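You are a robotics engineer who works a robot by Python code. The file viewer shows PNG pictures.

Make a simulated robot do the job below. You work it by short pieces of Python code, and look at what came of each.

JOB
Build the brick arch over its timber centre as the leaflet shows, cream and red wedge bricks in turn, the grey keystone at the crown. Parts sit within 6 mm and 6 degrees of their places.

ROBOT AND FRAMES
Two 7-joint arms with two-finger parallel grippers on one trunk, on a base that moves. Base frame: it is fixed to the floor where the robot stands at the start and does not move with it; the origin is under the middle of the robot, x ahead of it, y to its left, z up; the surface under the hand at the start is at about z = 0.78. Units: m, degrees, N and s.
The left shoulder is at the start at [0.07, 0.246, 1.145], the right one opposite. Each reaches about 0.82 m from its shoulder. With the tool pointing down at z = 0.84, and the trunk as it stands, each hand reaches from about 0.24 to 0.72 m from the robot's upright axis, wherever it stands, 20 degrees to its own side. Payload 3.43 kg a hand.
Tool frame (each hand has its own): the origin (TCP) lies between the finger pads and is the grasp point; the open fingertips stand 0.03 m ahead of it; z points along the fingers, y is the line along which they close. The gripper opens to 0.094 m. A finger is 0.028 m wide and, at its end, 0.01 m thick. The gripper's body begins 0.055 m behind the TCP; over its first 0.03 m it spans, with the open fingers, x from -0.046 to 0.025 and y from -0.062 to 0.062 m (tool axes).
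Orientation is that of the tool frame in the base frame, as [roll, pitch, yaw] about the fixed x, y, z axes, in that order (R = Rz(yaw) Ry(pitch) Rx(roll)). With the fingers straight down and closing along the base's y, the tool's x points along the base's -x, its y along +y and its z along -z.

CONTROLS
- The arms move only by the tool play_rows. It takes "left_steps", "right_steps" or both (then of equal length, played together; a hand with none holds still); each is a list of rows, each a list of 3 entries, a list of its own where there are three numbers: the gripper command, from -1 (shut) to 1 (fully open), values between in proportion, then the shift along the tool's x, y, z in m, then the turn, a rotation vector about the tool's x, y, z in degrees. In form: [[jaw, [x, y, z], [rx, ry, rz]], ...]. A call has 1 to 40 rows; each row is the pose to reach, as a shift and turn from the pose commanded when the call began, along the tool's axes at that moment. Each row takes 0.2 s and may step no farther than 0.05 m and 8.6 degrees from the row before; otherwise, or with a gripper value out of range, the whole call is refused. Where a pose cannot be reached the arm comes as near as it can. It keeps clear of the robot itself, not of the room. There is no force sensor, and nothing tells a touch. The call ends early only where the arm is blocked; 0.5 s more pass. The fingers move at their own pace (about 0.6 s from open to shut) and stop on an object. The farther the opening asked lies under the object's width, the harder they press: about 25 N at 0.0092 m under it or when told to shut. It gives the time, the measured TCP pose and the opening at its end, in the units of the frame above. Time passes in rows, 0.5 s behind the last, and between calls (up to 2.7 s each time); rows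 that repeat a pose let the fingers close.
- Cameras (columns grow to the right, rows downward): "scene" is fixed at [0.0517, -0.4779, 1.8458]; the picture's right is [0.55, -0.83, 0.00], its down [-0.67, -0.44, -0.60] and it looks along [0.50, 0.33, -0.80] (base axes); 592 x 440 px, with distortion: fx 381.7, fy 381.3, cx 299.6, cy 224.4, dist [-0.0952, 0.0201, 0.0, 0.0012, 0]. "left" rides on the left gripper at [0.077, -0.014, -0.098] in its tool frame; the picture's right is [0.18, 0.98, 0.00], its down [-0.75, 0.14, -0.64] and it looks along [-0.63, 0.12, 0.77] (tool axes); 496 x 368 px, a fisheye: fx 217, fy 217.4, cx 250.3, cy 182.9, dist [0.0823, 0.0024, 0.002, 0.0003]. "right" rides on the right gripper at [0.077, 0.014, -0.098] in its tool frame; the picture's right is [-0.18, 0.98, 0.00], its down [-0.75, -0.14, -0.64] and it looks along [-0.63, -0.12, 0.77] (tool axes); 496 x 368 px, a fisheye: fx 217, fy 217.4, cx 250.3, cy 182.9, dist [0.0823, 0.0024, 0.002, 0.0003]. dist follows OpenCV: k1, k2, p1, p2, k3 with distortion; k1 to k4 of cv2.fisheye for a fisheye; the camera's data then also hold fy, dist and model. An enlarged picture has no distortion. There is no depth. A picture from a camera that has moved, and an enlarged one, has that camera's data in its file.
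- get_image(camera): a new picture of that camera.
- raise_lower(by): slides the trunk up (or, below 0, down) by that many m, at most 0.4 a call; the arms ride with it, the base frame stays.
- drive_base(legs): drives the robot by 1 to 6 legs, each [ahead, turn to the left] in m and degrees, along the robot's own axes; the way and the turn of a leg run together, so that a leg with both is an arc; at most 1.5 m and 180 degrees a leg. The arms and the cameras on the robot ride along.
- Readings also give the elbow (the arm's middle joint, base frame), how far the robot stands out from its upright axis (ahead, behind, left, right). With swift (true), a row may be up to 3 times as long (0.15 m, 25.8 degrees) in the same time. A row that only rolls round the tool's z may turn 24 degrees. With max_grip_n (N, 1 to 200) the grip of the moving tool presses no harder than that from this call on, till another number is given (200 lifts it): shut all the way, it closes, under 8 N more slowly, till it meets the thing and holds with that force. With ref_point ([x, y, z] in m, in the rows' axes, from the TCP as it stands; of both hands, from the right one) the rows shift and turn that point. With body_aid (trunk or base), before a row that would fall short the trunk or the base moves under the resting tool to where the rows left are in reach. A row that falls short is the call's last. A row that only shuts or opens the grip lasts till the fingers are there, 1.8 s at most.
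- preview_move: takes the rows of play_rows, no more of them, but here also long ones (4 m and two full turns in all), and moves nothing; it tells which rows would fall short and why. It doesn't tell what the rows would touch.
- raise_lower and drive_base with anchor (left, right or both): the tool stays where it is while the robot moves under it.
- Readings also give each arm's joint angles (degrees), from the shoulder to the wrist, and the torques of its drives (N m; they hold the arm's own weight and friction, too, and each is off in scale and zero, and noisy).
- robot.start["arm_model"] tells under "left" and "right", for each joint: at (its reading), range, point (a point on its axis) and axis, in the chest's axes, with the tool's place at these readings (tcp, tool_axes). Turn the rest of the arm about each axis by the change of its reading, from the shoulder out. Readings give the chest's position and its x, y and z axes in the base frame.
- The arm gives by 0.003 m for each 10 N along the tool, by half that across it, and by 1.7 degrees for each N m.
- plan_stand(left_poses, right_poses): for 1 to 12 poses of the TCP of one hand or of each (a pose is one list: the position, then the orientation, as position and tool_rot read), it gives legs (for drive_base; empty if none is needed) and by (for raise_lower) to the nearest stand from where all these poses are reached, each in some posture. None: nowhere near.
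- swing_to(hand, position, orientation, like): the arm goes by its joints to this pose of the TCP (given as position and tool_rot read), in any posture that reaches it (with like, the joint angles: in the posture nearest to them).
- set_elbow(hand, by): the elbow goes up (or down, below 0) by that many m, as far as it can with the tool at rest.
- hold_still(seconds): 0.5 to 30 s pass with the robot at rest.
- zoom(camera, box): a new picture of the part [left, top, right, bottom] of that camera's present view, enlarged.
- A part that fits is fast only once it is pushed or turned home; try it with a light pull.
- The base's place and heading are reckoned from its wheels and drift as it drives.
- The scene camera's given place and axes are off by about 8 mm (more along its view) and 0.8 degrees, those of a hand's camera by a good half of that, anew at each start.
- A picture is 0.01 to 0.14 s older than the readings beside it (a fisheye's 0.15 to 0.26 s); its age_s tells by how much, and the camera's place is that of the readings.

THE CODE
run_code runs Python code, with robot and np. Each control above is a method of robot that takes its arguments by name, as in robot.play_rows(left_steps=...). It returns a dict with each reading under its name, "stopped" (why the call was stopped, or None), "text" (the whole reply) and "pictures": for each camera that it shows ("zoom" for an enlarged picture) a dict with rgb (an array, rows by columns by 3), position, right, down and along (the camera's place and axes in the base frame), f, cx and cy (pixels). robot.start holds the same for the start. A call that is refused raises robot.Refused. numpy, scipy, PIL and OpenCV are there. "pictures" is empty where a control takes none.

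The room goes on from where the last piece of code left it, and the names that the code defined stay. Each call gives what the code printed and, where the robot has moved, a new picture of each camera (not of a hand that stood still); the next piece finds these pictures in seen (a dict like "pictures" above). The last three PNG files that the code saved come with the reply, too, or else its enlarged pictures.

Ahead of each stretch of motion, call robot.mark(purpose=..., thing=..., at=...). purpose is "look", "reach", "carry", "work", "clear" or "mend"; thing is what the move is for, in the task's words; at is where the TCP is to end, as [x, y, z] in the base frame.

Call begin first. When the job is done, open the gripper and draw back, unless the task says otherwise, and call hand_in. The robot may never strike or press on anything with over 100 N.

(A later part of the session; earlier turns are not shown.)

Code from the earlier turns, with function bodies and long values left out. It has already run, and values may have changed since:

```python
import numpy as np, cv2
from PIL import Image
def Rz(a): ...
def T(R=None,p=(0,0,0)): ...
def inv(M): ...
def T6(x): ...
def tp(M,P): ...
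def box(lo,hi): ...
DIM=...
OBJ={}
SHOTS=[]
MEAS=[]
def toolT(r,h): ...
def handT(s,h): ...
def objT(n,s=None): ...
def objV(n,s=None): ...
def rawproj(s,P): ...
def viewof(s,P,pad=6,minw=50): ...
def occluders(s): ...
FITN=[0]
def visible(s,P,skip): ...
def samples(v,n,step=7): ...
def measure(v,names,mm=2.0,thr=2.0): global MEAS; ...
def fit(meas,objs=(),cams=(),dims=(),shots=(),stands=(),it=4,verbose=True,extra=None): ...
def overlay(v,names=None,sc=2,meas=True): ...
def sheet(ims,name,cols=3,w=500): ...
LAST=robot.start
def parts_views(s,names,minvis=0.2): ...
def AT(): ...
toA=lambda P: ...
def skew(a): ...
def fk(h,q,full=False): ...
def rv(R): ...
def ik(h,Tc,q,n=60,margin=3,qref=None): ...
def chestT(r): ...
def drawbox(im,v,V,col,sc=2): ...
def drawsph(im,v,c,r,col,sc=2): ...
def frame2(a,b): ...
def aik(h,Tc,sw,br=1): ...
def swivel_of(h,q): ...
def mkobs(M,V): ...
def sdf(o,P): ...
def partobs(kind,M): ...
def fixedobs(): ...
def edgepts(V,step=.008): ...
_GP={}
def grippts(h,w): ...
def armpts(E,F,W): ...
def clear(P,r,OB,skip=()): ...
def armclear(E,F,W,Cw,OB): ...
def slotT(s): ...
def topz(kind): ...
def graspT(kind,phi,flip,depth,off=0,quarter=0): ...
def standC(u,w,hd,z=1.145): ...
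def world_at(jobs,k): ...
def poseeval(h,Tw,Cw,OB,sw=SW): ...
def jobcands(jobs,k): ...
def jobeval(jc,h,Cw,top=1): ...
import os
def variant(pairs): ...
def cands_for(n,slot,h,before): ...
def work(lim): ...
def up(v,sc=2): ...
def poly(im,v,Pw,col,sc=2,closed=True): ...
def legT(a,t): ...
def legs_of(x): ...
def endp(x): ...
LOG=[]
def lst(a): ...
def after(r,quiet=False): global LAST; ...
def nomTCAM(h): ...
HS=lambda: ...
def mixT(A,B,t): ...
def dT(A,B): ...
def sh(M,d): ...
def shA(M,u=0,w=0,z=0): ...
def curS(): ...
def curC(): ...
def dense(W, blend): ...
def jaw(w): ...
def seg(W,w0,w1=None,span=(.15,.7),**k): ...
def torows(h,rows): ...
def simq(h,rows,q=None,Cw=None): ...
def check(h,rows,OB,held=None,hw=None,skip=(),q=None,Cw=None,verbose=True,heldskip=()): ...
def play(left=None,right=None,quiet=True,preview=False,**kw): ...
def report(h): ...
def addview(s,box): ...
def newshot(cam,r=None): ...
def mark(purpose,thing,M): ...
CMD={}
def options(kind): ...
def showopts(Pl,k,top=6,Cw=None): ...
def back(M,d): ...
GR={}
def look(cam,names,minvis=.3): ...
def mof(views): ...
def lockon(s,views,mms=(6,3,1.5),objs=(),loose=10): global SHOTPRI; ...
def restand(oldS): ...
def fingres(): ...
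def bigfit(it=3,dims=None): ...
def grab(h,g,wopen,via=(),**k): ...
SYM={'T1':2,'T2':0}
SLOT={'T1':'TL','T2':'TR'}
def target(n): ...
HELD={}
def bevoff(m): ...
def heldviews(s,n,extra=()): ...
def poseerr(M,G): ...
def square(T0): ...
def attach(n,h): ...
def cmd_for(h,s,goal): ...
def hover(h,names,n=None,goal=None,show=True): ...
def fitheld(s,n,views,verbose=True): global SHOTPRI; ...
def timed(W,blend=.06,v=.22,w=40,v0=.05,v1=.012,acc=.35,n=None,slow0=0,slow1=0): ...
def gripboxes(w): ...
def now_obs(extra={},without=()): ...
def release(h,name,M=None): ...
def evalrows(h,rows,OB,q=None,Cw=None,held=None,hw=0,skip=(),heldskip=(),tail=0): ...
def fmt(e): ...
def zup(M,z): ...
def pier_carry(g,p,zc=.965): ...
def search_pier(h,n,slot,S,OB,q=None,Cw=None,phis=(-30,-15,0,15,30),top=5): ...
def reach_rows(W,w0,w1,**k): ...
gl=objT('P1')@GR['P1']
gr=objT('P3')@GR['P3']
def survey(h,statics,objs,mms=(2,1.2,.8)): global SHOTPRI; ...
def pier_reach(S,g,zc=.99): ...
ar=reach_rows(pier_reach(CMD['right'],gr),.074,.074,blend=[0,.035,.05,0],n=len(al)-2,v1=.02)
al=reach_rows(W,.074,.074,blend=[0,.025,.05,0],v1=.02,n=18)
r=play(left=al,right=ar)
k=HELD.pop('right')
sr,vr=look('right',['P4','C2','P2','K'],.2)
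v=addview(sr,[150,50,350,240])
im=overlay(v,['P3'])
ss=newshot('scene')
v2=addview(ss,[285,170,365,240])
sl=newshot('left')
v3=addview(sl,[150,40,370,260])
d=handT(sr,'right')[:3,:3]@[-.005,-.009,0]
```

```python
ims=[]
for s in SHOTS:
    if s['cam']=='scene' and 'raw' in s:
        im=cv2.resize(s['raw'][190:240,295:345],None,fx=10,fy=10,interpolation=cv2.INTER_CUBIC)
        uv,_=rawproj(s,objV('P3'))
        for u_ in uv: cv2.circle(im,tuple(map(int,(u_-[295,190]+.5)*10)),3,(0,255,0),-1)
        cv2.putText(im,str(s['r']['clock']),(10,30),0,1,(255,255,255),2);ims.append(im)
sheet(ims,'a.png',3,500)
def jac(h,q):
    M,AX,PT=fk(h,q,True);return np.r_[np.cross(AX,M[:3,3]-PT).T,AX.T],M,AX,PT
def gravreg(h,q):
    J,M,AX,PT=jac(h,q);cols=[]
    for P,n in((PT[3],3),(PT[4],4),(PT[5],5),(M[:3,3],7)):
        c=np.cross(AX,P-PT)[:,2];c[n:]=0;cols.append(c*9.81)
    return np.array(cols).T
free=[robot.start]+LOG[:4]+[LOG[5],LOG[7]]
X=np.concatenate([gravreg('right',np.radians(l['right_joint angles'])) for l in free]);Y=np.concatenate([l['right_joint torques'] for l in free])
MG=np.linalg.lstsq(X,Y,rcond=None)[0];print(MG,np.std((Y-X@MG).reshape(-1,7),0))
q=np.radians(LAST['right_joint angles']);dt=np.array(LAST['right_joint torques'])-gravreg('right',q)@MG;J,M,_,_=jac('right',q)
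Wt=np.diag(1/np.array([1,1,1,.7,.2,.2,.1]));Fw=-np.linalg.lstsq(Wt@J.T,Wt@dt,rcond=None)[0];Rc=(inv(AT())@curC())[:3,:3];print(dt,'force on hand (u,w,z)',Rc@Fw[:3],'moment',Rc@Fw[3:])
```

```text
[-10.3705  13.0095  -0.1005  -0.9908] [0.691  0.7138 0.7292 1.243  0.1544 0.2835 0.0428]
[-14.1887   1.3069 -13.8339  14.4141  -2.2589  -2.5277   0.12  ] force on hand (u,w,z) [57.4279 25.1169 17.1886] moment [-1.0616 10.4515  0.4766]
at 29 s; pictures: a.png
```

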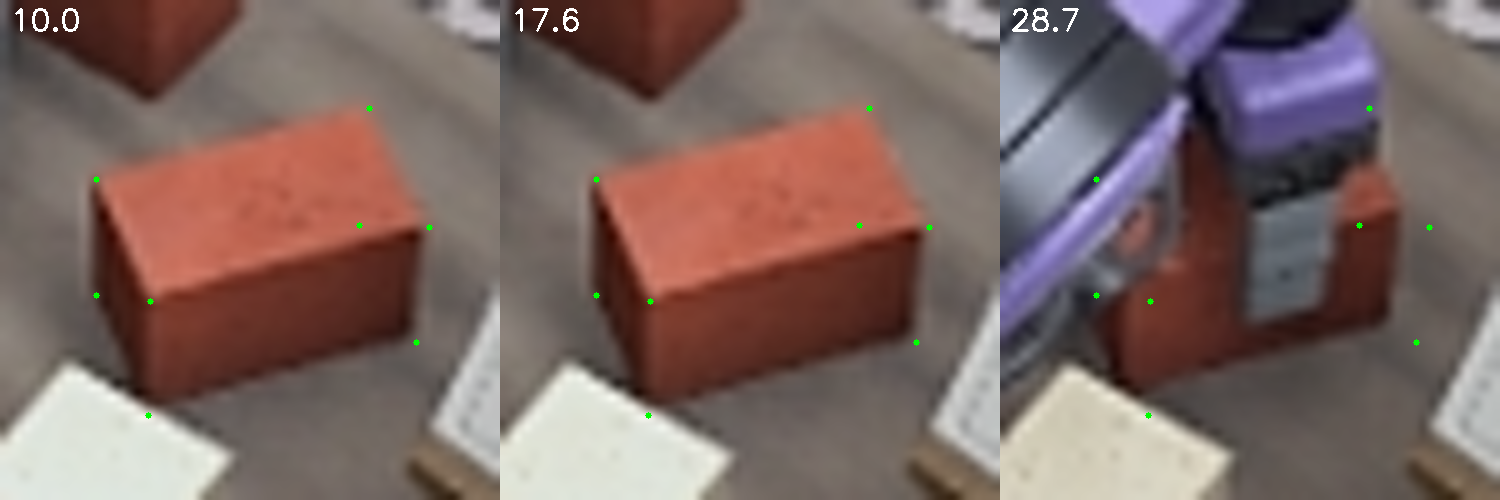

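```python
GR['P3b']=GR['P3'];SLOT['P3b']='PR1';SYM['P3b']=2
gr=objT('P3b')@GR['P3b'];a=sh(gr,[0,0,.016])
mark('mend','red pier brick',gr)
r=play(right=[(mixT(CMD['right'],a,.6),0),(a,0),(a,0),(a,.086)])
print(r['text']);report('left')
```

```text
right t 29.9 at [ 0.1836 -0.2908  0.848 ] off mm [-2.2 -1.5 -0.4] deg [-0.09  0.05 -0.28] w 0.0858 q [ 108.   -6.   29.   59.  -14.  -65. -105.] sw 26 chest z 1.1452
clock: 29.9
left_position: [0.8573, 0.361, 0.8354]
left_tool_rot: [-179.9, -0.3, -7.6]
left_width: 0.0603
left_joint angles: [122.8, 30.4, 8.6, 84.4, -23.7, -48.8, -152.1]
left_joint torques: [15.31, -4.75, 6.11, -3.45, 0.39, 0.22, -0.03]
left_elbow: [0.6261, 0.4405, 1.2566]
right_position: [0.7945, -0.0678, 0.848]
right_tool_rot: [179.9, 0.0, -38.3]
right_width: 0.0858
right_joint angles: [107.7, -5.9, 29.1, 58.8, -14.4, -64.8, -105.4]
right_joint torques: [15.86, 1.58, 4.57, -8.64, 0.05, 0.13, 0.08]
right_elbow: [0.5156, -0.1469, 1.2077]
right joints allow a turn about the tool's z of: [140.0, -80.0]
trunk travel left (down, up): [-0.725, 0.115]
robot x, y, heading: [0.2321, 0.1436, -15.7]
stands out: [0.691, 0.272, 0.458, 0.309]
chest position: [0.2324, 0.1446, 1.1452]
chest axes: [[0.9621, -0.2727, 0.0003], [0.2727, 0.9621, -0.0002], [-0.0003, 0.0003, 1.0]]
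left t 29.9 at [0.1707 0.1424 0.8354] off mm [0.3 1.1 3. ] deg [ 0.11 -0.3   0.18] w 0.0603 q [ 123.   30.    9.   84.  -24.  -49. -152.] sw 24 chest z 1.1452
at 30 s; pictures: scene, right
```

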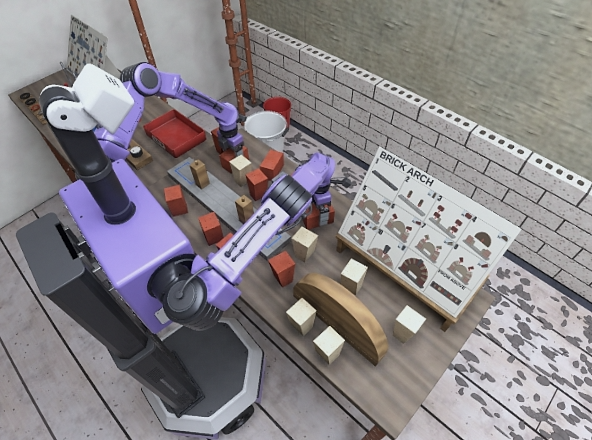

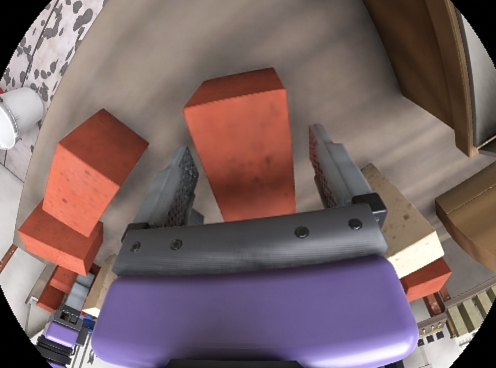

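```python
def relook(h,n,statics,mms=(5,2.5,1.2),newname=None):
    s,vs=look(h,statics,.2)
    if vs: lockon(s,vs,mms=(4,2,1.5))
    hv=parts_views(s,[n],.1)
    for mm in mms:
        for v in hv: measure(v,[n],mm)
        fit(mof(hv+vs),objs=[n],shots=[s['id']],verbose=mm==mms[-1])
    s['hv']=hv;return s
MEAS[:]=[m for m in MEAS if m['o']!='P3b'];M0=objT('P3b')
s=relook('right','P3b',['P4','P2','C2']);print('brick moved',(inv(M0)@objT('P3b'))[:3,3],'hand-cmd',poseerr(handT(s,'right'),CMD['right']))
gr=objT('P3b')@GR['P3b'];CMD['right']=sh(CMD['right'],.7*(handT(s,'right')[:3,3]-CMD['right'][:3,3])*[1,1,0]);print('grasp in hand',(inv(handT(s,'right'))@gr)[:3,3])
def reach_rows(W,w0,w1,hold=1,**k):
    a=seg(W,w0,w1,**k);return a+[(W[-1],w1)]*hold+[(W[-1],0.)]
ar=reach_rows([CMD['right'],gr],.086,.086,v=.06,v1=.008)
check('right',ar,now_obs(),hw=.062)
mark('mend','red pier brick',gr);r=play(right=ar)
```

```text
n 249 median mm 0.169 inl 0.92
right e [ 0.7324 -0.7197  1.0746 -0.1278  0.1634 -0.1167]
n 356 median mm 0.148 inl 0.96
brick moved [-0.0018 -0.002   0.    ] hand-cmd (array([-1.9 , -1.8 , -1.45]), array([-0.27, -0.04, -0.1 ]))
grasp in hand [-0.001  -0.0005  0.0145]
right 5 rows; ikerr 0.0000; margin 17 (j2 row 2); q4min 57; maxdq 1; swivel [27. 27. 27. 27. 27.] qend [ 105.   -6.   29.   57.  -15.  -64. -106.]
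   arm min 0.0764 leaflet row 2 | 77 76 76 76 76
   hand min 0.0009 P3b row 4 | 12 12 12 12 0
right t 31.7 at [ 0.1842 -0.2906  0.8329] off mm [ 0.9 -0.3  0.5] deg [ 0.05  0.09 -0.33] w 0.0603 q [ 106.   -6.   29.   58.  -15.  -63. -106.] sw 26 chest z 1.1453
at 32 s; pictures: scene, right, 253_zoom.png, 254_zoom.png, 255_zoom.png
```

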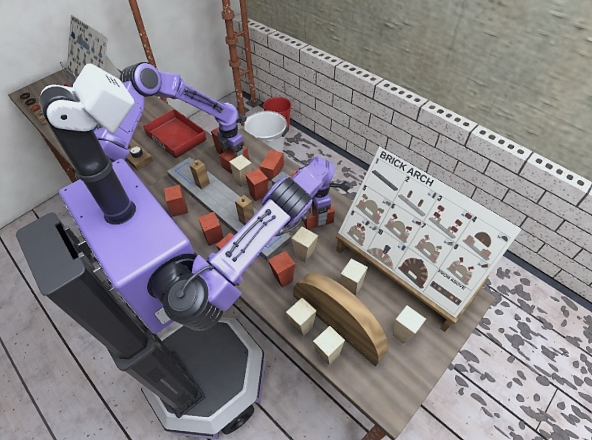

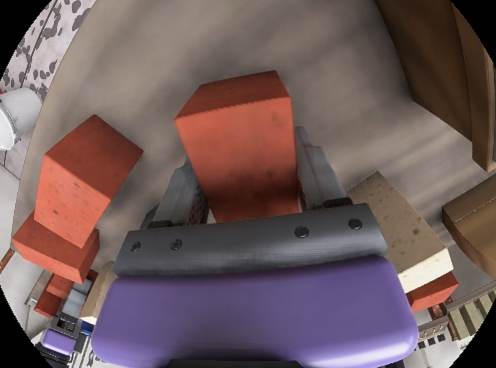

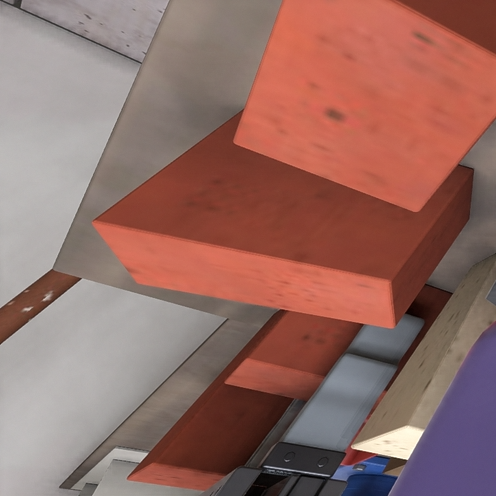

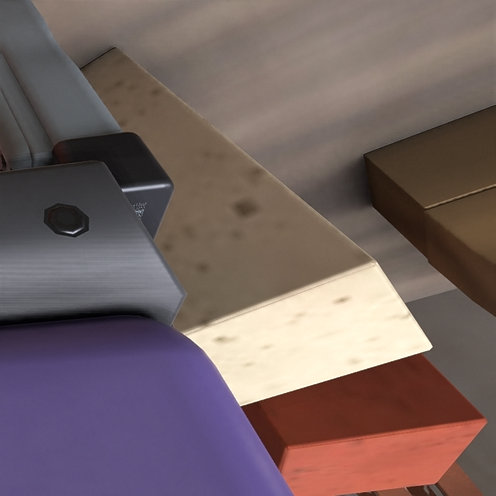

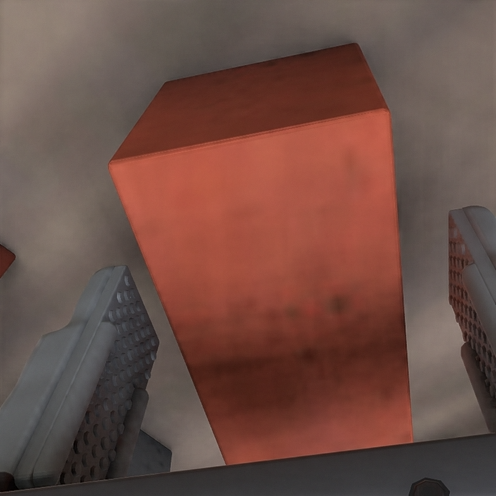

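```python
attach('P3b','right')
OB=now_obs()
def side(slot): return 1 if slot[1]=='L' else -1
def inhand(h): k=HELD[h];return OBJ[k]['T0']@T6(OBJ[k]['q'])
def tool_for(h,goal): return goal@inv(inhand(h))
def pier_carry(g,p,sg,zc=.965,hov=.012): return [g,zup(g,zc),shA(zup(p,max(zc,p[2,3]+.06)),w=sg*.025),shA(p,z=hov,w=sg*.001)]
pl=tool_for('left',target('P1'));pr=tool_for('right',target('P3b'))
def both(WL,WR,w0,w1=None,**k):
    n=max(len(timed(W,**k)[0]) for W in(WL,WR));return seg(WL,w0,w1,n=n,**k),seg(WR,w0,w1,n=n,**k)
cl,cr=both(pier_carry(CMD['left'],pl,1),pier_carry(CMD['right'],pr,-1),0,blend=.04)
check('left',cl,OB,held=('pier',inhand('left')),hw=.06);check('right',cr,OB,held=('pier',inhand('right')),hw=.06);play(left=cl,right=cr,preview=True)
```

```text
left 19 rows; ikerr 0.0001; margin 6 (j1 row 13); q4min 85; maxdq 6; swivel [25. 27. 22. 16. 11.  6.  5.] qend [151.  22. -25. 122.  -7. -26. -98.]
   arm min 0.1591 TLpin row 0 | 99 99 99 99 99 99 99 99 99 99 99 99 99 99 99 99 99 99 99
   hand min 0.0191 C1 row 1 | 19 19 26 50 58 65 75 76 69 65 66 67 67 69 67 53 39 32 29
   held min 0.0120 PL row 18 | 14 32 32 33 32 31 32 35 28 22 20 21 24 30 31 22 18 15 12
right 19 rows; ikerr 0.0001; margin 4 (j2 row 14); q4min 59; maxdq 7; swivel [26. 26. 20. 13.  5.  5.  8.] qend [139. -19.  32. 104.  -5. -38. -38.]
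   arm min 0.0795 leaflet row 0 | 79 85 95 99 99 99 99 99 99 99 99 99 99 99 99 99 99 99 99
   hand min 0.0219 K row 0 | 21 25 42 42 40 44 51 49 47 51 59 70 82 65 55 45 36 31 29
   held min 0.0120 PL row 18 | 12 33 49 49 42 34 29 32 37 33 36 41 42 32 24 19 16 14 12
every row is in reach
at 32 s; pictures: scene
```

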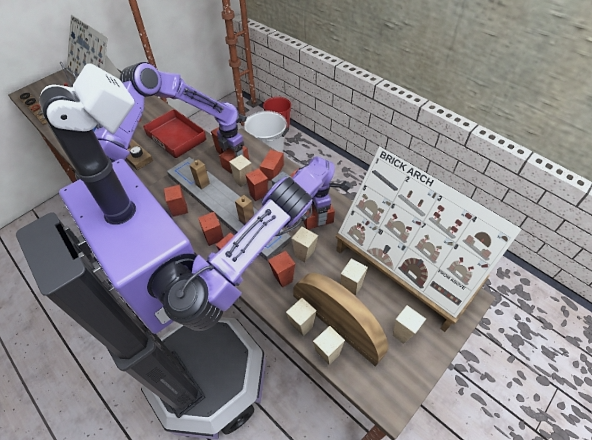

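```python
def hover(h,names,goal=None,mms=(3,1.5,1)):
    n=HELD[h];s,vs=look(h,names,.2);lockon(s,vs,mms=(4,2,1.5));hv=heldviews(s,n)
    for mm in mms:
        for v in hv: measure(v,[n],mm)
        fitheld(s,n,hv+vs,mm==mms[-1])
    print(n,'q',(OBJ[n]['q']*[1000,1000,1000,57.3,57.3,57.3]).round(2),'sd',(fit.sd(OBJ[n]['q'])*[1000,1000,1000,57.3,57.3,57.3]).round(2),'hand-cmd',poseerr(handT(s,h),CMD[h]))
    if goal is not None: print('  err',poseerr(objT(n,s),goal))
    s['hv']=hv;s['vs']=vs;return s
def wide(s,box=(110,0,390,250),sc=1):
    v=addview(s,list(box));return overlay(v,sc=2,meas=False)
mark('carry','red pier bricks',pl)
r=play(left=cl+cl[-1:],right=cr+cr[-1:])
sl=hover('left',['PL','R1','C1','R6','R2'],target('P1'));sr=hover('right',['PL','K','R3','R4','C2'],target('P3b'))
sheet([wide(sl),wide(sr)],'a.png',2,600)
```

```text
left t 36.9 at [-0.0014  0.2112  0.875 ] off mm [-1.4  0.9 -0.7] deg [-0.18  0.1  -0.16] w 0.0603 q [151.  22. -26. 122.  -6. -26. -99.] sw 5 chest z 1.1443
right t 36.9 at [ 0.0011 -0.2122  0.8744] off mm [ 1.1 -0.3 -0.2] deg [-0.06 -0.    0.14] w 0.0603 q [136. -14.  34. 105. -17. -40. -29.] sw 15 chest z 1.1443
n 203 median mm 0.109 inl 0.90
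left e [ 0.582   1.268  -0.0761  0.2604 -0.1199  0.0077]
n 399 median mm 0.075 inl 0.95
P1h q [ 0.81 -0.35 -0.01 -0.07  0.02 -0.02] sd [0.09 0.17 0.2  0.18 0.11 0.14] hand-cmd (array([0.39, 1.6 , 0.04]), array([-0.12,  0.4 , -0.12]))
  err (array([ 0.35,  3.3 , 12.02]), array([-0.14,  0.33, -0.14]))
n 407 median mm 0.151 inl 0.93
right e [-0.3468 -0.5209  0.4911  0.0742  0.0691 -0.0468]
n 594 median mm 0.117 inl 0.96
P3bh q [-0.14  0.26  1.19 -0.08  0.39  0.18] sd [0.1  0.18 0.25 0.16 0.12 0.17] hand-cmd (array([ 1.04,  0.12, -1.  ]), array([-0.08, -0.01,  0.21]))
  err (array([ 1.31, -0.81, 12.19]), array([0.31, 0.07, 0.39]))
at 37 s; pictures: scene, right, left, a.png
```

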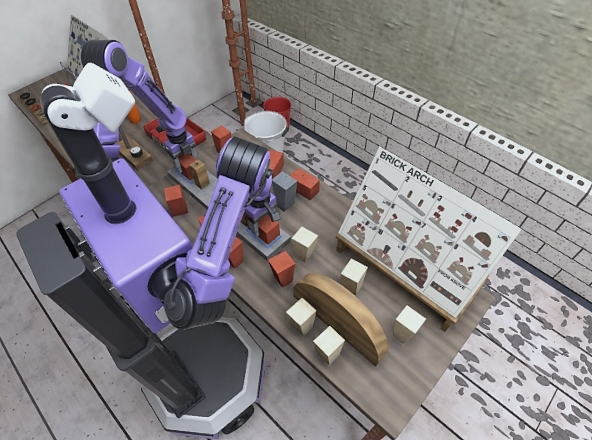

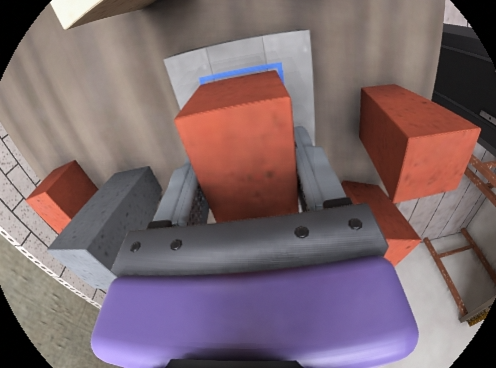

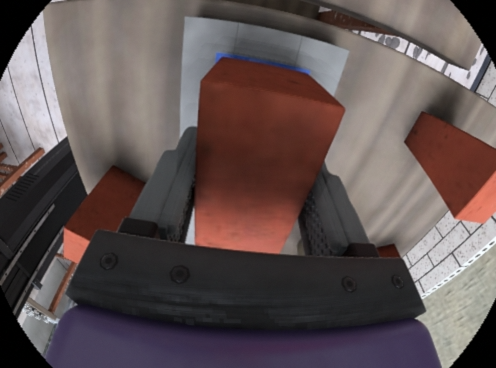

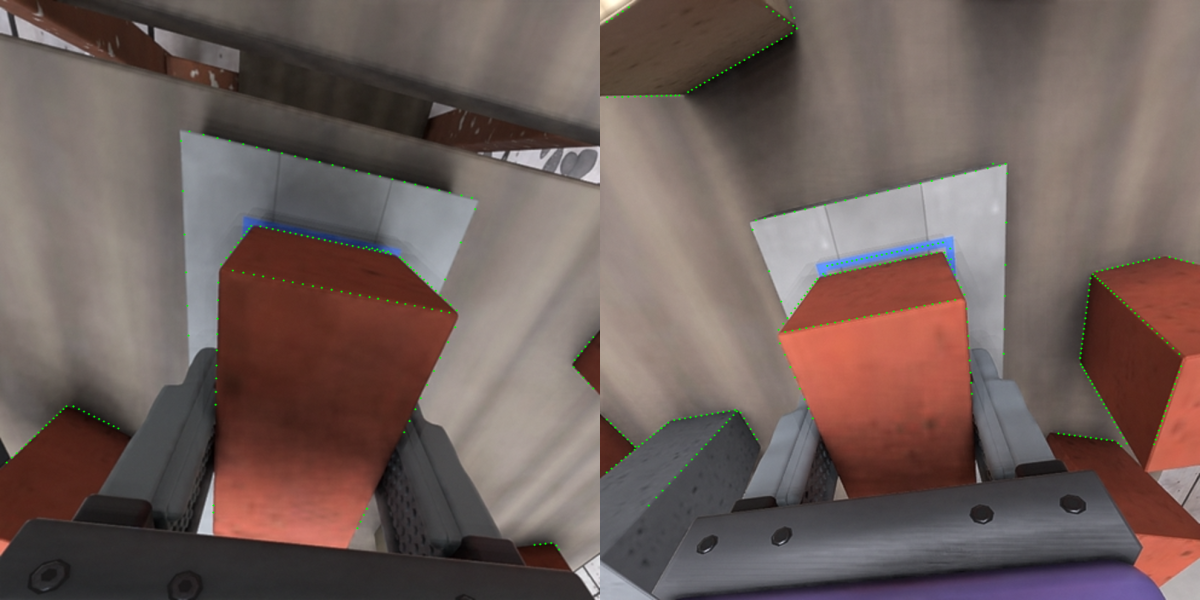

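```python
def setdown_rows(h,s,goal,wopen,press=.0012,app=(0,0,1),mid=.004,n=None,rotgain=1.0):
    M=objT(HELD[h],s);g=goal.copy()
    if rotgain<1: g[:3,:3]=mixT(M,goal,rotgain)[:3,:3]
    G=g@inv(M)@CMD[h];app=np.array(app,float)
    rows=seg([CMD[h],sh(G,app*mid),sh(G,-app*press)],0,blend=.002,v=.035,v0=.02,v1=.008,w=8,n=n)
    return rows+rows[-1:]+[(rows[-1][0],wopen)]
def pad2(a,b):
    n=max(len(a),len(b));f=lambda r:r[:-1]+[r[-2]]*(n-len(r))+r[-1:];return f(a),f(b)
gL=shA(target('P1'),w=.0003);gR=shA(target('P3b'),w=-.0003)
rl,rr=pad2(setdown_rows('left',sl,gL,.086,rotgain=.6),setdown_rows('right',sr,gR,.086,rotgain=.6));print(len(rl))
mark('carry','red pier bricks',rl[-1][0])
r=play(left=rl,right=rr)
release('left','PL1',gL);release('right','PR1',gR)
sl=survey('left',['PL','R1','C1','R6','R2'],['PL1']);sr=survey('right',['PL','K','R3','R4','C2'],['PR1'])
sheet([wide(sl),wide(sr)],'a.png',2,500)
```

```text
5
left t 38.3 at [-0.0004  0.2082  0.8639] off mm [0.1 1.  1.4] deg [0.04 0.2  0.06] w 0.0864 q [148.  22. -25. 122.  -6. -24. -99.] sw 4 chest z 1.1462
right t 38.3 at [-0.002  -0.2109  0.8615] off mm [-0.6  0.2  0.2] deg [ 0.03  0.14 -0.12] w 0.0864 q [133. -14.  35. 104. -21. -39. -25.] sw 17 chest z 1.1462
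n 168 median mm 0.072 inl 1.00
left e [ 0.0016 -0.5009 -0.5529  0.2679 -0.0034 -0.1509]
n 405 median mm 0.060 inl 1.00
PL1 err (array([-0.05,  0.25,  0.79]), array([0.19, 0.08, 0.35])) sd [0.13 0.23 0.27 0.23 0.15 0.15]
n 418 median mm 0.184 inl 0.94
right e [ 0.602   0.251   0.166   0.0364  0.0288 -0.0319]
n 642 median mm 0.130 inl 0.96
PR1 err (array([-0.67,  0.17,  0.32]), array([ 0.25, -0.01,  0.01])) sd [0.11 0.22 0.24 0.2  0.13 0.16]
at 38 s; pictures: scene, right, left, a.png
```

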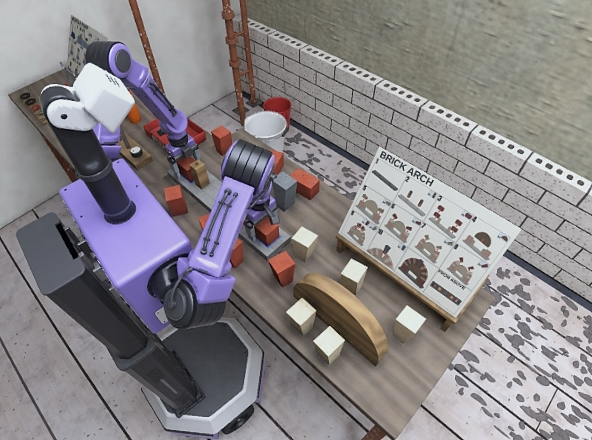

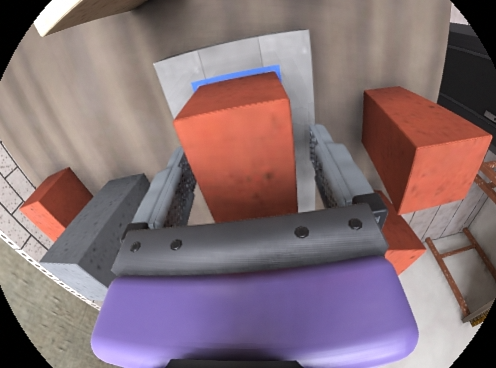

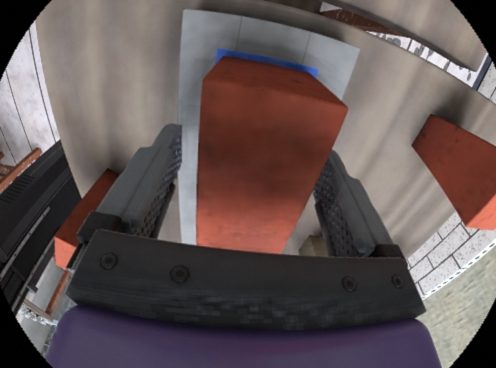

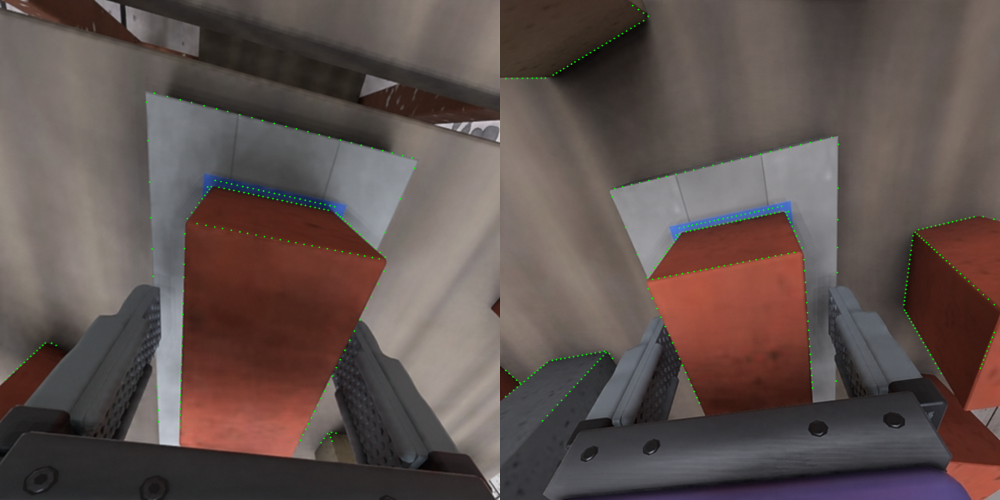

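```python
def calm(h,s,gain=.5):
    CMD[h]=sh(CMD[h],gain*(handT(s,h)[:3,3]-CMD[h][:3,3]))
calm('left',sl);calm('right',sr)
DIM['Hp']=.0648
def pier_reach(S,g,zc=None): return [S,sh(back(S,.02),[0,0,.075]),zup(back(g,.06),g[2,3]+.12),back(g,.0)]
def search_pier(h,n,slot,S,OB,q=None,Cw=None,phis=(-30,-15,0,15,30),top=4,dep=.014):
    out=[]
    for ph in phis:
        for f in(0,1):
            G=graspT('pier',ph,f,dep);g=objT(n)@G;P,r=grippts(h,.084)
            if clear(tp(g,P),r,OB)[0]<.003: continue
            e1=evalrows(h,seg(pier_reach(S,g),.084,blend=.04),OB,q,Cw)
            if e1['err']>.001: continue
            for sy in(0,2):
                p=slotT(slot)@T(Rz(90*sy))@G;e2=evalrows(h,seg(pier_carry(g,p,side(slot),.99),0,blend=.04),OB,e1['Q'][-1],Cw,hw=.06,skip=[n])
                if e2['err']<.001: out.append((e1['trav']+e2['trav'],ph,f,sy,e1,e2,inv(AT())@p))
    out.sort(key=lambda x:x[0])
    for o in out[:top]: print(n,o[1:4],'x',o[6][:3,0].round(2),'z',o[6][:3,2].round(2));print('    ',fmt(o[4]));print('    ',fmt(o[5]))
    return out
OB=now_obs()
oL=search_pier('left','P2','PL2',CMD['left'],OB)
def ct_reach(S,g): return [S,sh(back(S,.02),[0,0,.09]),shA(zup(g,1.06),w=.10),back(g,.11),g]
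def ct_carry(g,p,hov=.028): return [g,sh(g,[0,0,.185]),shA(p,z=.07,w=-.2),sh(p,[0,0,.07]),sh(p,[0,0,hov])]
OB2=now_obs({'PL2':('pier',slotT('PL2')),'PR2':('pier',slotT('PR2'))},without=['P2','P4'])
for ph in(-30,-20,-10,0,10,20,30):
    for f in(0,1):
        G=graspT('centre',ph,f,.035);g=objT('CT')@G;e1=evalrows('right',seg(ct_reach(CMD['right'],g),.084,blend=.06),OB)
        if e1['err']>.001: continue
        e2=evalrows('right',seg(ct_carry(g,slotT('CT')@G),0,blend=.06),OB2,e1['Q'][-1],hw=.05,skip=['CT']);M=inv(AT())@g
        if e2['err']<.003: print(ph,f,M[:3,0].round(2),M[:3,2].round(2));print('    ',fmt(e1));print('    ',fmt(e2))
```

```text
P2 (-15, 1, 0) x [0.   0.97 0.26] z [ 0.    0.26 -0.97]
     n17 err0.000 mg7 dq7 tr240 q4 75 arm 0.128 R5 hand 0.006 C1 q [115, 3, 7, 75, -20, -36, -119]
     n17 err0.000 mg7 dq8 tr235 q4 76 arm 0.143 R5 hand 0.011 C1 q [155, 3, -25, 128, -9, -28, -86]
P2 (0, 1, 0) x [ 0.  1. -0.] z [-0. -0. -1.]
     n16 err0.000 mg7 dq11 tr282 q4 59 arm 0.136 C1 hand 0.011 PL1 q [108, 9, 16, 59, -7, -60, -125]
     n17 err0.000 mg4 dq10 tr300 q4 60 arm 0.150 C1 hand 0.029 C1 q [160, 15, -29, 124, 4, -36, -102]
P2 (-15, 0, 0) x [-0.   -0.97 -0.26] z [ 0.    0.26 -0.97]
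     n22 err0.000 mg4 dq14 tr390 q4 75 arm 0.126 R5 hand 0.006 TLpin q [114, -17, -17, 75, 36, -35, 26]
     n17 err0.000 mg4 dq8 tr194 q4 76 arm 0.140 K hand 0.025 R5 q [146, -15, -33, 128, 41, -32, 54]
P2 (0, 0, 0) x [-0. -1. -0.] z [ 0.  0. -1.]
     n22 err0.000 mg8 dq11 tr426 q4 59 arm 0.135 C1 hand 0.008 TLpin q [106, -13, -22, 59, 48, -62, 31]
     n17 err0.000 mg7 dq10 tr210 q4 60 arm 0.149 C1 hand 0.032 PL1 q [144, -9, -39, 124, 59, -47, 40]
-30 0 [ 0.   -0.87 -0.5 ] [-0.    0.5  -0.87]
     n18 err0.000 mg4 dq24 tr458 q4 105 arm 0.095 CT hand 0.008 CT q [165, 118, 23, 114, -39, -125, -34]
     n22 err0.000 mg4 dq12 tr406 q4 83 arm 0.110 CT hand 0.042 C6 q [136, -8, 64, 84, -7, -52, -19]
-20 0 [ 0.   -0.94 -0.34] [-0.    0.34 -0.94]
     n18 err0.000 mg4 dq23 tr446 q4 105 arm 0.100 CT hand 0.011 PR1 q [166, 115, 21, 118, -46, -126, -29]
     n22 err0.000 mg4 dq11 tr406 q4 75 arm 0.115 CT hand 0.041 C6 q [135, -14, 66, 76, -9, -66, -10]
-20 1 [-0.    0.94  0.34] [-0.    0.34 -0.94]
     n32 err0.000 mg4 dq16 tr671 q4 105 arm 0.100 CT hand 0.011 PR1 q [166, 115, 21, 118, -46, -125, 151]
     n22 err0.000 mg4 dq11 tr404 q4 75 arm 0.116 CT hand 0.041 C6 q [138, -15, 63, 76, -4, -65, 167]
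-10 0 [ 0.   -0.98 -0.17] [-0.    0.17 -0.98]
     n18 err0.000 mg4 dq22 tr426 q4 105 arm 0.105 CT hand 0.011 PR1 q [165, 110, 19, 123, -53, -123, -26]
     n22 err0.000 mg4 dq10 tr419 q4 66 arm 0.121 CT hand 0.042 C6 q [132, -19, 69, 67, -10, -83, 0]
at 38 s; pictures: none, as the robot has not moved
```

```python
SLOT['P2']='PL2';SYM['P2']=0;GR['P2']=graspT('pier',0,1,.014);gl=objT('P2')@GR['P2']
ENT=dict(v1=.008,slow1=0)
def timed(W,blend=.06,v=.22,w=40,v0=.05,v1=.012,acc=.35,n=None,slow0=0,k1=4):
    P,U=dense(W,blend);d=np.array([dT(P[i],P[i+1]) for i in range(len(P)-1)]);s=np.maximum(d[:,0],d[:,1]*v/w)+1e-9;S=np.r_[0,np.cumsum(s)]
    g=np.linspace(0,S[-1],600);m=(g[1:]+g[:-1])/2;rem=S[-1]-m
    vel=np.minimum(v,np.minimum(np.sqrt(v0**2+2*acc*np.maximum(0,m-slow0)),np.minimum(np.sqrt(v1**2+2*acc*rem),v1+np.minimum(4*rem,.03+k1*rem))));t=np.r_[0,np.cumsum(np.diff(g)/vel)]
    n=max(n or 1,int(np.ceil(t[-1]/.2)));out=[];uu=[]
    for x in np.interp(np.interp(np.arange(1,n+1)*t[-1]/n,t,g),S,np.arange(len(P))):
        i=min(int(x),len(P)-2);out.append(mixT(P[i],P[i+1],x-i));uu.append(U[i])
    return out,np.array(uu)
al=reach_rows(pier_reach(CMD['left'],gl),.086,.086,blend=[0,.03,.04,0],v1=.008,k1=1.0)
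GR['CT']=graspT('centre',-20,0,.035);gc=objT('CT')@GR['CT']
park=AT()@T(p=(.02,-.50,1.04));park[:3,:3]=gc[:3,:3]
ar=seg([CMD['right'],sh(back(CMD['right'],.02),[0,0,.10]),park],.086,blend=.05,n=len(al)-3)
check('left',al,OB,hw=.062);check('right',ar,OB);play(left=al,right=ar,preview=True)
```

```text
left 22 rows; ikerr 0.0001; margin 7 (j1 row 2); q4min 59; maxdq 8; swivel [ 5.  9. 15. 19. 18. 18.] qend [ 108.    9.   16.   59.   -7.  -60. -125.]
   arm min 0.1357 C1 row 19 | 99 99 99 99 99 99 99 99 99 99 99 99 99 99 99 99 99 99 99 99 99 99
   hand min 0.0009 P2 row 21 | 11 15 45 34 21 20 44 45 44 43 47 52 39 21 15 13 12 12 12 12 12 0
right 19 rows; ikerr 0.0001; margin 10 (j2 row 0); q4min 105; maxdq 6; swivel [17. 19. 24. 34. 45. 52. 53.] qend [159.  50.  16. 110. -14. -76. -56.]
   arm min 0.1833 PR1 row 0 | 99 99 99 99 99 99 99 99 99 99 99 99 99 99 99 99 99 99 99
   hand min 0.0121 PR1 row 0 | 12 12 15 35 62 81 90 90 94 99 99 93 80 70 65 62 61 60 60
every row is in reach
at 38 s; pictures: scene
```

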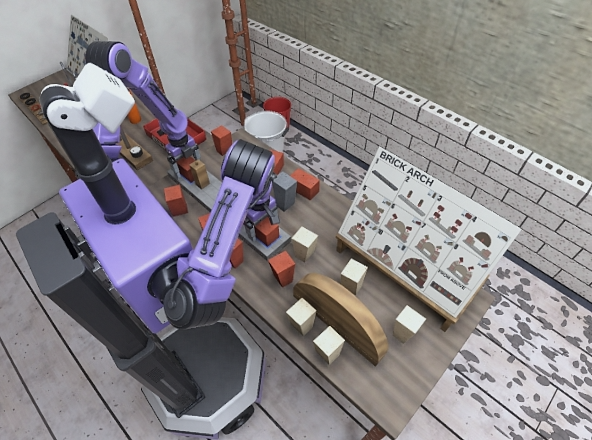

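```python
def clean(h,wexp):
    d,a=dT(curS()@toolT(LAST,h),CMD[h]);return abs(LAST[h+'_width']-wexp)<.0015 and d<.005 and a<.8
def safe(h,rows,OB,held=None,hw=0,amin=.02,gmin=.008,**k):
    e=evalrows(h,rows,OB,hw=hw,**k);print(fmt(e));return e['err']<.001 and e['ca'][0]>amin and e['cg'][0]>gmin
mark('reach','red pier brick',gl);r=play(left=al,right=ar)
if clean('left',.0603):
    attach('P2','left');OB=now_obs();pl=tool_for('left',target('P2'))
    cl=seg(pier_carry(CMD['left'],pl,1,.985),0,blend=.04)
    check('left',cl,OB,held=('pier',inhand('left')),hw=.06);play(left=cl,preview=True)
Image.fromarray(np.zeros((8,8,3),np.uint8)).save('z.png')
```

```text
left t 43.7 at [0.2446 0.0028 0.8287] off mm [-0.1  0.6 -0.2] deg [-0.   -0.    0.08] w 0.0605 q [ 108.   10.   16.   59.   -7.  -60. -125.] sw 18 chest z 1.146
right t 43.7 at [ 0.0191 -0.497   1.0398] off mm [-0.9  3.  -0.2] deg [-0.2  -0.09 -0.02] w 0.0864 q [159.  50.  16. 110. -14. -76. -56.] sw 53 chest z 1.146
left 16 rows; ikerr 0.0000; margin 4 (j1 row 11); q4min 60; maxdq 10; swivel [18. 20. 17. 14.  6.  5.] qend [161.  17. -28. 124.  -0. -37. -99.]
   arm min 0.1510 C1 row 0 | 99 99 99 99 99 99 99 99 99 99 99 99 99 99 99 99
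   hand min 0.0299 C1 row 0 | 29 54 58 77 82 77 78 77 64 52 60 75 58 42 35 31
   held min 0.0110 PL1 row 15 | 16 30 30 43 56 56 56 56 45 29 21 32 28 21 14 11
every row is in reach
at 44 s; pictures: scene, right, left, z.png
```

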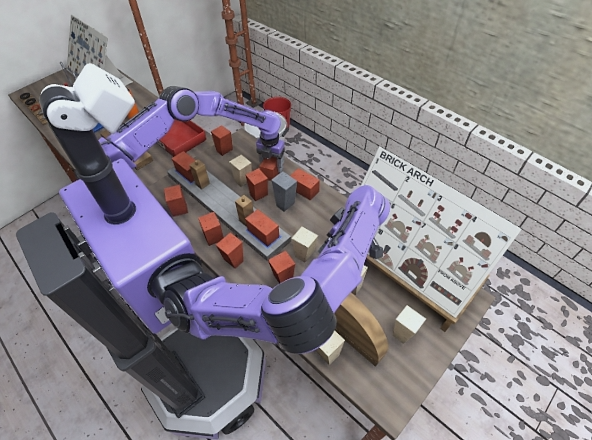

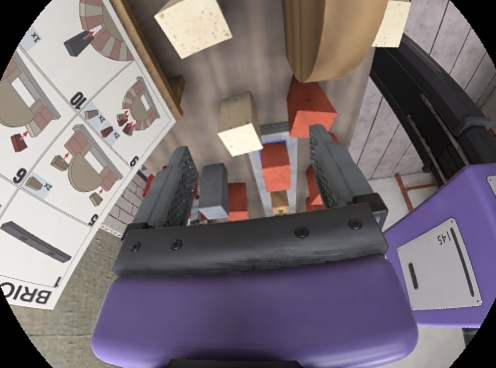

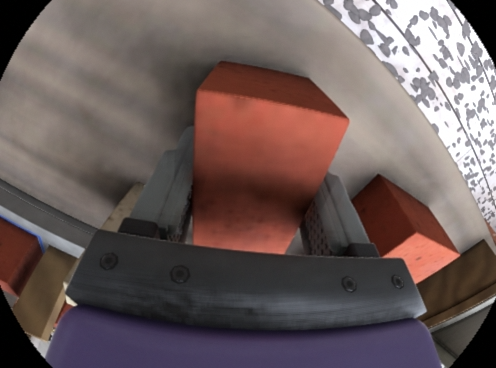

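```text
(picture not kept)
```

```python
def errs(n): 
    G=slotT(n);G=G@T(Rz(180*(np.trace(G[:3,:3].T@objT(n)[:3,:3])<1)));return poseerr(objT(n),G)
ss,vs=look('scene',['PL','TL','TR','PL1','PR1'],.2)
for mm in(2,1.2):
    for v in vs: measure(v,[v['for']],mm)
    fit([m for m in MEAS if m['o'] in('TL','TR','PL1','PR1')],objs=['TL','TR','PL1','PR1'],dims=['Hp'])
for n in('TL','TR','PL1','PR1'): print(n,errs(n))
print(DIM['Hp'])
mark('carry','red pier brick',pl);r=play(left=cl+cl[-1:])
sl=hover('left',['PL','PL1','R1','C1','R6','R2'],target('P2'))
sheet([wide(sl)],'a.png',1,500)
```

```text
n 1089 median mm 0.089 inl 0.98
n 1089 median mm 0.091 inl 0.99
TL (array([0.17, 0.13, 0.1 ]), array([ 0.45, -0.05,  0.01]))
TR (array([0.72, 0.64, 0.05]), array([ 0.35, -0.12, -0.46]))
PL1 (array([-0.29,  0.29,  0.61]), array([0.22, 0.16, 0.15]))
PR1 (array([-0.53,  0.22,  0.3 ]), array([ 0.22, -0.13, -0.16]))
0.06431634893873936
left t 47.4 at [0.0003 0.212  0.9377] off mm [0.3 0.6 2.2] deg [-0.1   0.3   0.04] w 0.0605 q [163.  19. -28. 124.  -6. -38. -94.] sw 8 chest z 1.1458
n 264 median mm 0.138 inl 1.00
left e [ 0.4669 -0.8542 -0.3984 -0.0217  0.0666  0.0045]
n 401 median mm 0.081 inl 1.00
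P2h q [-0.12 -0.32  1.23  0.02  0.11 -0.01] sd [0.18 0.17 0.22 0.17 0.18 0.18] hand-cmd (array([-0.81,  1.9 ,  2.31]), array([ 0.05,  0.23, -0.03]))
  err (array([-0.69,  2.82, 16.02]), array([-0.07,  0.25, -0.03]))
at 47 s; pictures: scene, left, a.png
```

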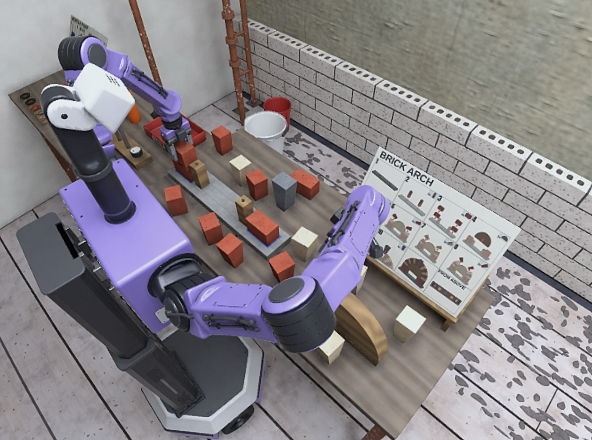

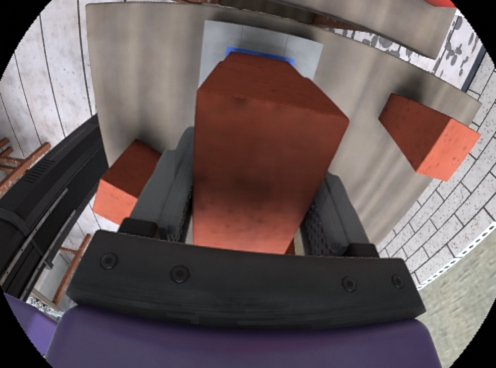

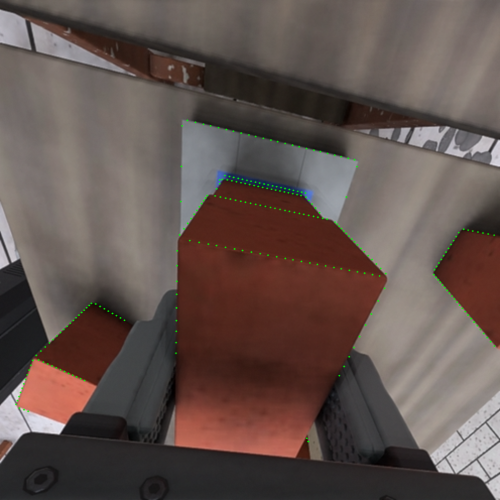

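```python
gL=shA(target('P2'),w=.0006,z=.0008)
rl=setdown_rows('left',sl,gL,.086,rotgain=.6);mark('carry','red pier brick',rl[-1][0]);r=play(left=rl)
release('left','PL2',gL);sl=survey('left',['PL','PL1','R1','C1','R6','R2'],['PL2']);calm('left',sl)
OB=now_obs()
def pier_reach(S,g,zc=None): return [S,sh(back(S,.02),[0,0,.05]),zup(back(g,.06),g[2,3]+.13),g]
oL=search_pier('left','P4','PR2',CMD['left'],OB,phis=(-30,-20,-10,0,10,20,30,40),top=5)
sheet([wide(sl)],'a.png',1,400)
```

```text
left t 48.8 at [0.0002 0.2112 0.9199] off mm [-0.4  2.1  0.8] deg [-0.14  0.15 -0.18] w 0.0864 q [160.  20. -27. 124.  -7. -35. -94.] sw 8 chest z 1.1459
n 255 median mm 0.092 inl 0.96
left e [-0.9652  0.8436 -1.7559 -0.0413 -0.1034 -0.1025]
n 479 median mm 0.066 inl 0.98
PL2 err (array([ 0.17, -0.7 ,  0.97]), array([ 0.07,  0.03, -0.22])) sd [0.12 0.25 0.21 0.23 0.13 0.16]
P4 (30, 1, 0) x [ 0.    0.87 -0.5 ] z [-0.   -0.5  -0.87]
     n18 err0.000 mg4 dq10 tr311 q4 49 arm 0.095 K hand 0.008 K q [100, 0, 15, 49, 35, -55, -76]
     n14 err0.000 mg19 dq12 tr230 q4 51 arm 0.109 K hand 0.008 K q [144, 4, 28, 121, 34, -19, -88]
P4 (40, 1, 0) x [ 0.    0.77 -0.64] z [-0.   -0.64 -0.77]
     n17 err0.000 mg4 dq9 tr315 q4 50 arm 0.094 R5 hand 0.008 K q [98, 7, 22, 50, 38, -54, -86]
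     n14 err0.000 mg21 dq12 tr236 q4 53 arm 0.109 R5 hand 0.008 K q [137, 18, 30, 123, 33, -14, -100]
P4 (20, 1, 0) x [ 0.    0.94 -0.34] z [-0.   -0.34 -0.94]
     n18 err0.000 mg4 dq11 tr321 q4 46 arm 0.094 K hand 0.008 K q [101, -6, 9, 46, 31, -59, -66]
     n14 err0.000 mg14 dq13 tr234 q4 48 arm 0.109 K hand 0.008 K q [150, -8, 27, 118, 33, -27, -75]
P4 (10, 1, 0) x [ 0.    0.98 -0.17] z [-0.   -0.17 -0.98]
     n18 err0.000 mg4 dq12 tr348 q4 39 arm 0.093 K hand 0.008 K q [99, -12, 3, 39, 28, -66, -55]
     n14 err0.000 mg4 dq13 tr243 q4 42 arm 0.109 K hand 0.008 K q [154, -19, 26, 114, 33, -36, -63]
P4 (0, 1, 0) x [ 0.  1. -0.] z [-0. -0. -1.]
     n18 err0.000 mg4 dq15 tr389 q4 27 arm 0.092 K hand 0.009 K q [93, -16, -2, 27, 25, -77, -43]
     n14 err0.000 mg4 dq14 tr267 q4 31 arm 0.108 K hand 0.009 K q [152, -19, 30, 109, 12, -44, -39]
at 49 s; pictures: scene, left, a.png
```

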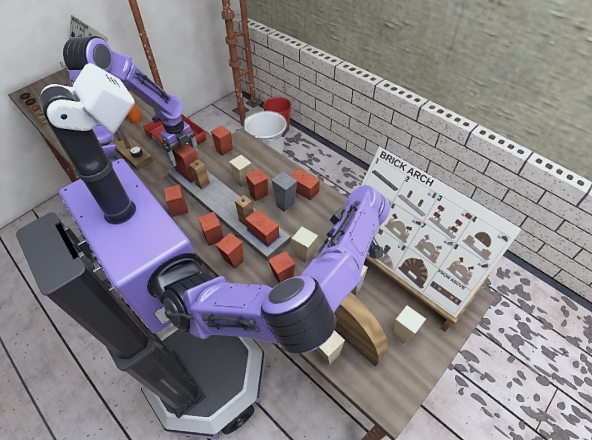

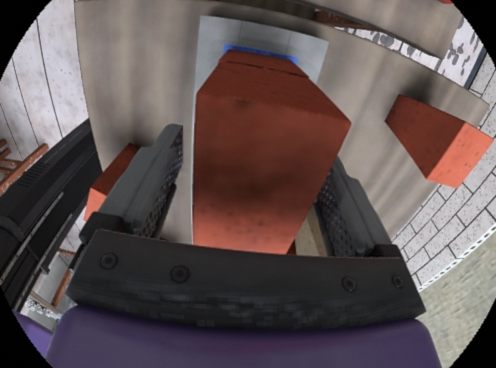

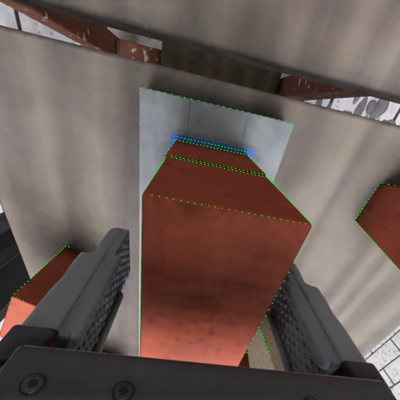

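```python
v=addview(sl,[50,180,440,330]);im=up(v);H=handT(sl,'left')
for y in(.04,.05,.06):
    for sg in(-1,1): poly(im,v,tp(H,[[.025,sg*y,-.055],[.025,sg*y,-.075]]),(0,255,0) if y==.05 else (255,255,0),closed=False)
poly(im,v,tp(H,[[.025,-.062,-.055],[.025,.062,-.055]]),(255,0,0),closed=False)
Image.fromarray(im[350:800]).save('a.png')
SLOT['P4']='PR2';SYM['P4']=0;GR['P4']=graspT('pier',30,1,.014);gl=objT('P4')@GR['P4']
W=[CMD['left'],shA(CMD['left'],z=.055,w=.01),shA(zup(back(gl,.08),.985),u=-.0),back(gl,.075)]
al=seg(W,.086,.078,blend=[0,.03,.06,0]);al2=reach_rows([W[-1],gl],.078,.078,v=.08,v1=.008)
check('left',al+al2,OB,hw=.062)
pl=target('P4')@GR['P4'];cl=seg(pier_carry(gl,pl,-1,1.0),0,blend=.04);check('left',cl,now_obs(without=['P4']),held=('pier',inv(GR['P4'])),hw=.06,q=simq('left',al+al2)[0][-1])
P,r_=grippts('left',.086);print(clear(tp(pl,P),r_,now_obs(without=['P4'])))
```

```text
left 25 rows; ikerr 0.0001; margin 4 (j1 row 1); q4min 49; maxdq 9; swivel [ 8. 12. 18. 19. 19.] qend [100.   2.  18.  49.  30. -54. -75.]
   arm min 0.0955 K row 22 | 99 99 99 99 99 99 99 99 99 99 99 99 99 99 99 99 99 99 99 99 99 97 95 95 95
   hand min 0.0009 P4 row 24 | 12 11 7 8 30 52 71 70 71 66 48 22 15 15 15 15 12 11 7 7 8 7 7 7 0
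left 15 rows; ikerr 0.0001; margin 18 (j1 row 10); q4min 51; maxdq 12; swivel [19. 18. 17. 16. 20.] qend [143.   6.  29. 121.  27. -18. -82.]
   arm min 0.1086 K row 0 | 99 99 99 99 99 99 99 99 99 99 99 99 99 99 99
   hand min 0.0077 K row 0 | 7 9 26 35 55 59 59 59 62 80 82 54 39 32 29
   held min 0.0115 PR1 row 14 | 15 41 42 41 45 42 42 42 45 49 44 24 19 14 11
(np.float64(0.022313604664871787), 'PR1')
at 49 s; pictures: a.png
```

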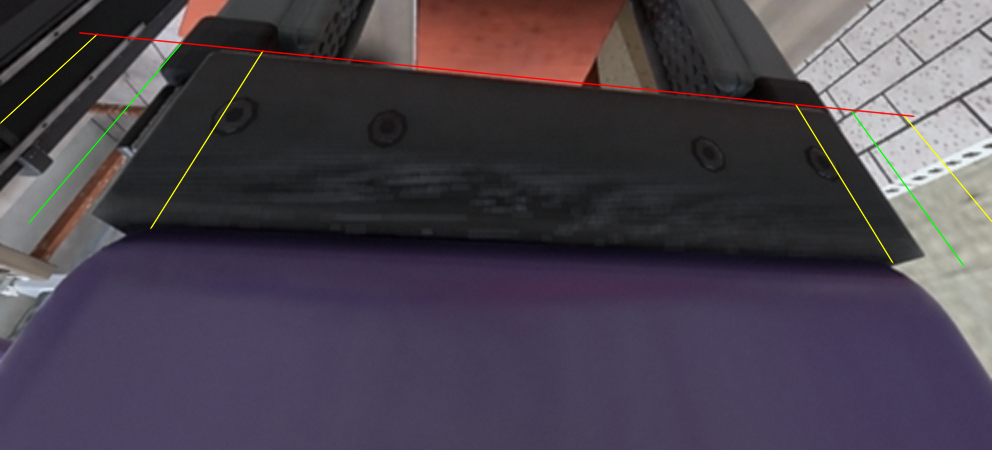

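```python
def grippts(h,w):
    key=(h,round(w,3))
    if key not in _GP:
        B=gripboxes(w);g=np.stack(np.meshgrid(np.linspace(-.046,.025,6),np.linspace(-.05,.05,9),[-.055]),-1).reshape(-1,3)
        P=np.concatenate([edgepts(box((-.046,-.05,-.085),(.025,.05,-.055)),.012),edgepts(box((-.046,-.054,-.11),(.028,.054,-.085)),.015),g]+[edgepts(b,.012) for b in B[1:]]);sg=-1 if h=='left' else 1
        S=np.array([[.086,sg*.015,-.108,.024],[.06,sg*.01,-.125,.016],[.075,sg*.01,-.14,.015],[0,0,-.125,.048],[0,0,-.155,.045],[0,0,-.19,.048]])
        _GP[key]=(np.r_[P,S[:,:3]],np.r_[np.zeros(len(P)),S[:,3]])
    return _GP[key]
_GP.clear()
W=[CMD['left'],shA(CMD['left'],z=.07,w=.005),zup(back(gl,.08),.985),back(gl,.075)]
al=seg(W,.086,.080,blend=[0,.02,.06,0])
check('left',al,OB,hw=.062)
mark('reach','red pier brick',gl);r=play(left=al+al[-1:])
s,vs=look('left',['P4','K','R5','C1'],.2);lockon(s,vs);print('hand-cmd',poseerr(handT(s,'left'),CMD['left']));calm('left',s,.8)
al2=reach_rows([CMD['left'],gl],.08,.08,v=.09,v1=.008);check('left',al2,OB,hw=.062)
sheet([wide(s)],'a.png',1,400)
```

```text
left 16 rows; ikerr 0.0001; margin 4 (j1 row 1); q4min 60; maxdq 9; swivel [ 8.  4.  7. 11. 14. 14.] qend [113.   5.  13.  60.  36. -57. -78.]
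   arm min 0.1670 K row 15 | 99 99 99 99 99 99 99 99 99 99 99 99 99 99 99 99
   hand min 0.0128 PL2 row 0 | 12 15 21 20 33 54 78 76 75 70 51 23 14 14 14 14
left t 53.2 at [ 0.2556 -0.1195  0.8923] off mm [ 1.9 -0.5 -1.1] deg [ 0.11 -0.08 -0.14] w 0.0805 q [111.   8.  19.  59.  26. -57. -73.] sw 21 chest z 1.1463
n 255 median mm 0.102 inl 0.97
left e [ 0.5365 -0.0823  0.3547  0.0003 -0.0589 -0.1304]
hand-cmd (array([ 1.51,  0.07, -1.51]), array([ 0.08,  0.01, -0.07]))
left 9 rows; ikerr 0.0000; margin 26 (j2 row 6); q4min 49; maxdq 2; swivel [21. 21. 21. 21. 21. 21. 21. 21. 21.] qend [100.   3.  20.  49.  27. -54. -74.]
   arm min 0.0957 K row 6 | 99 99 99 99 99 97 95 95 95
   hand min 0.0009 P4 row 8 | 12 11 9 9 9 9 9 9 0
at 53 s; pictures: scene, left, a.png
```

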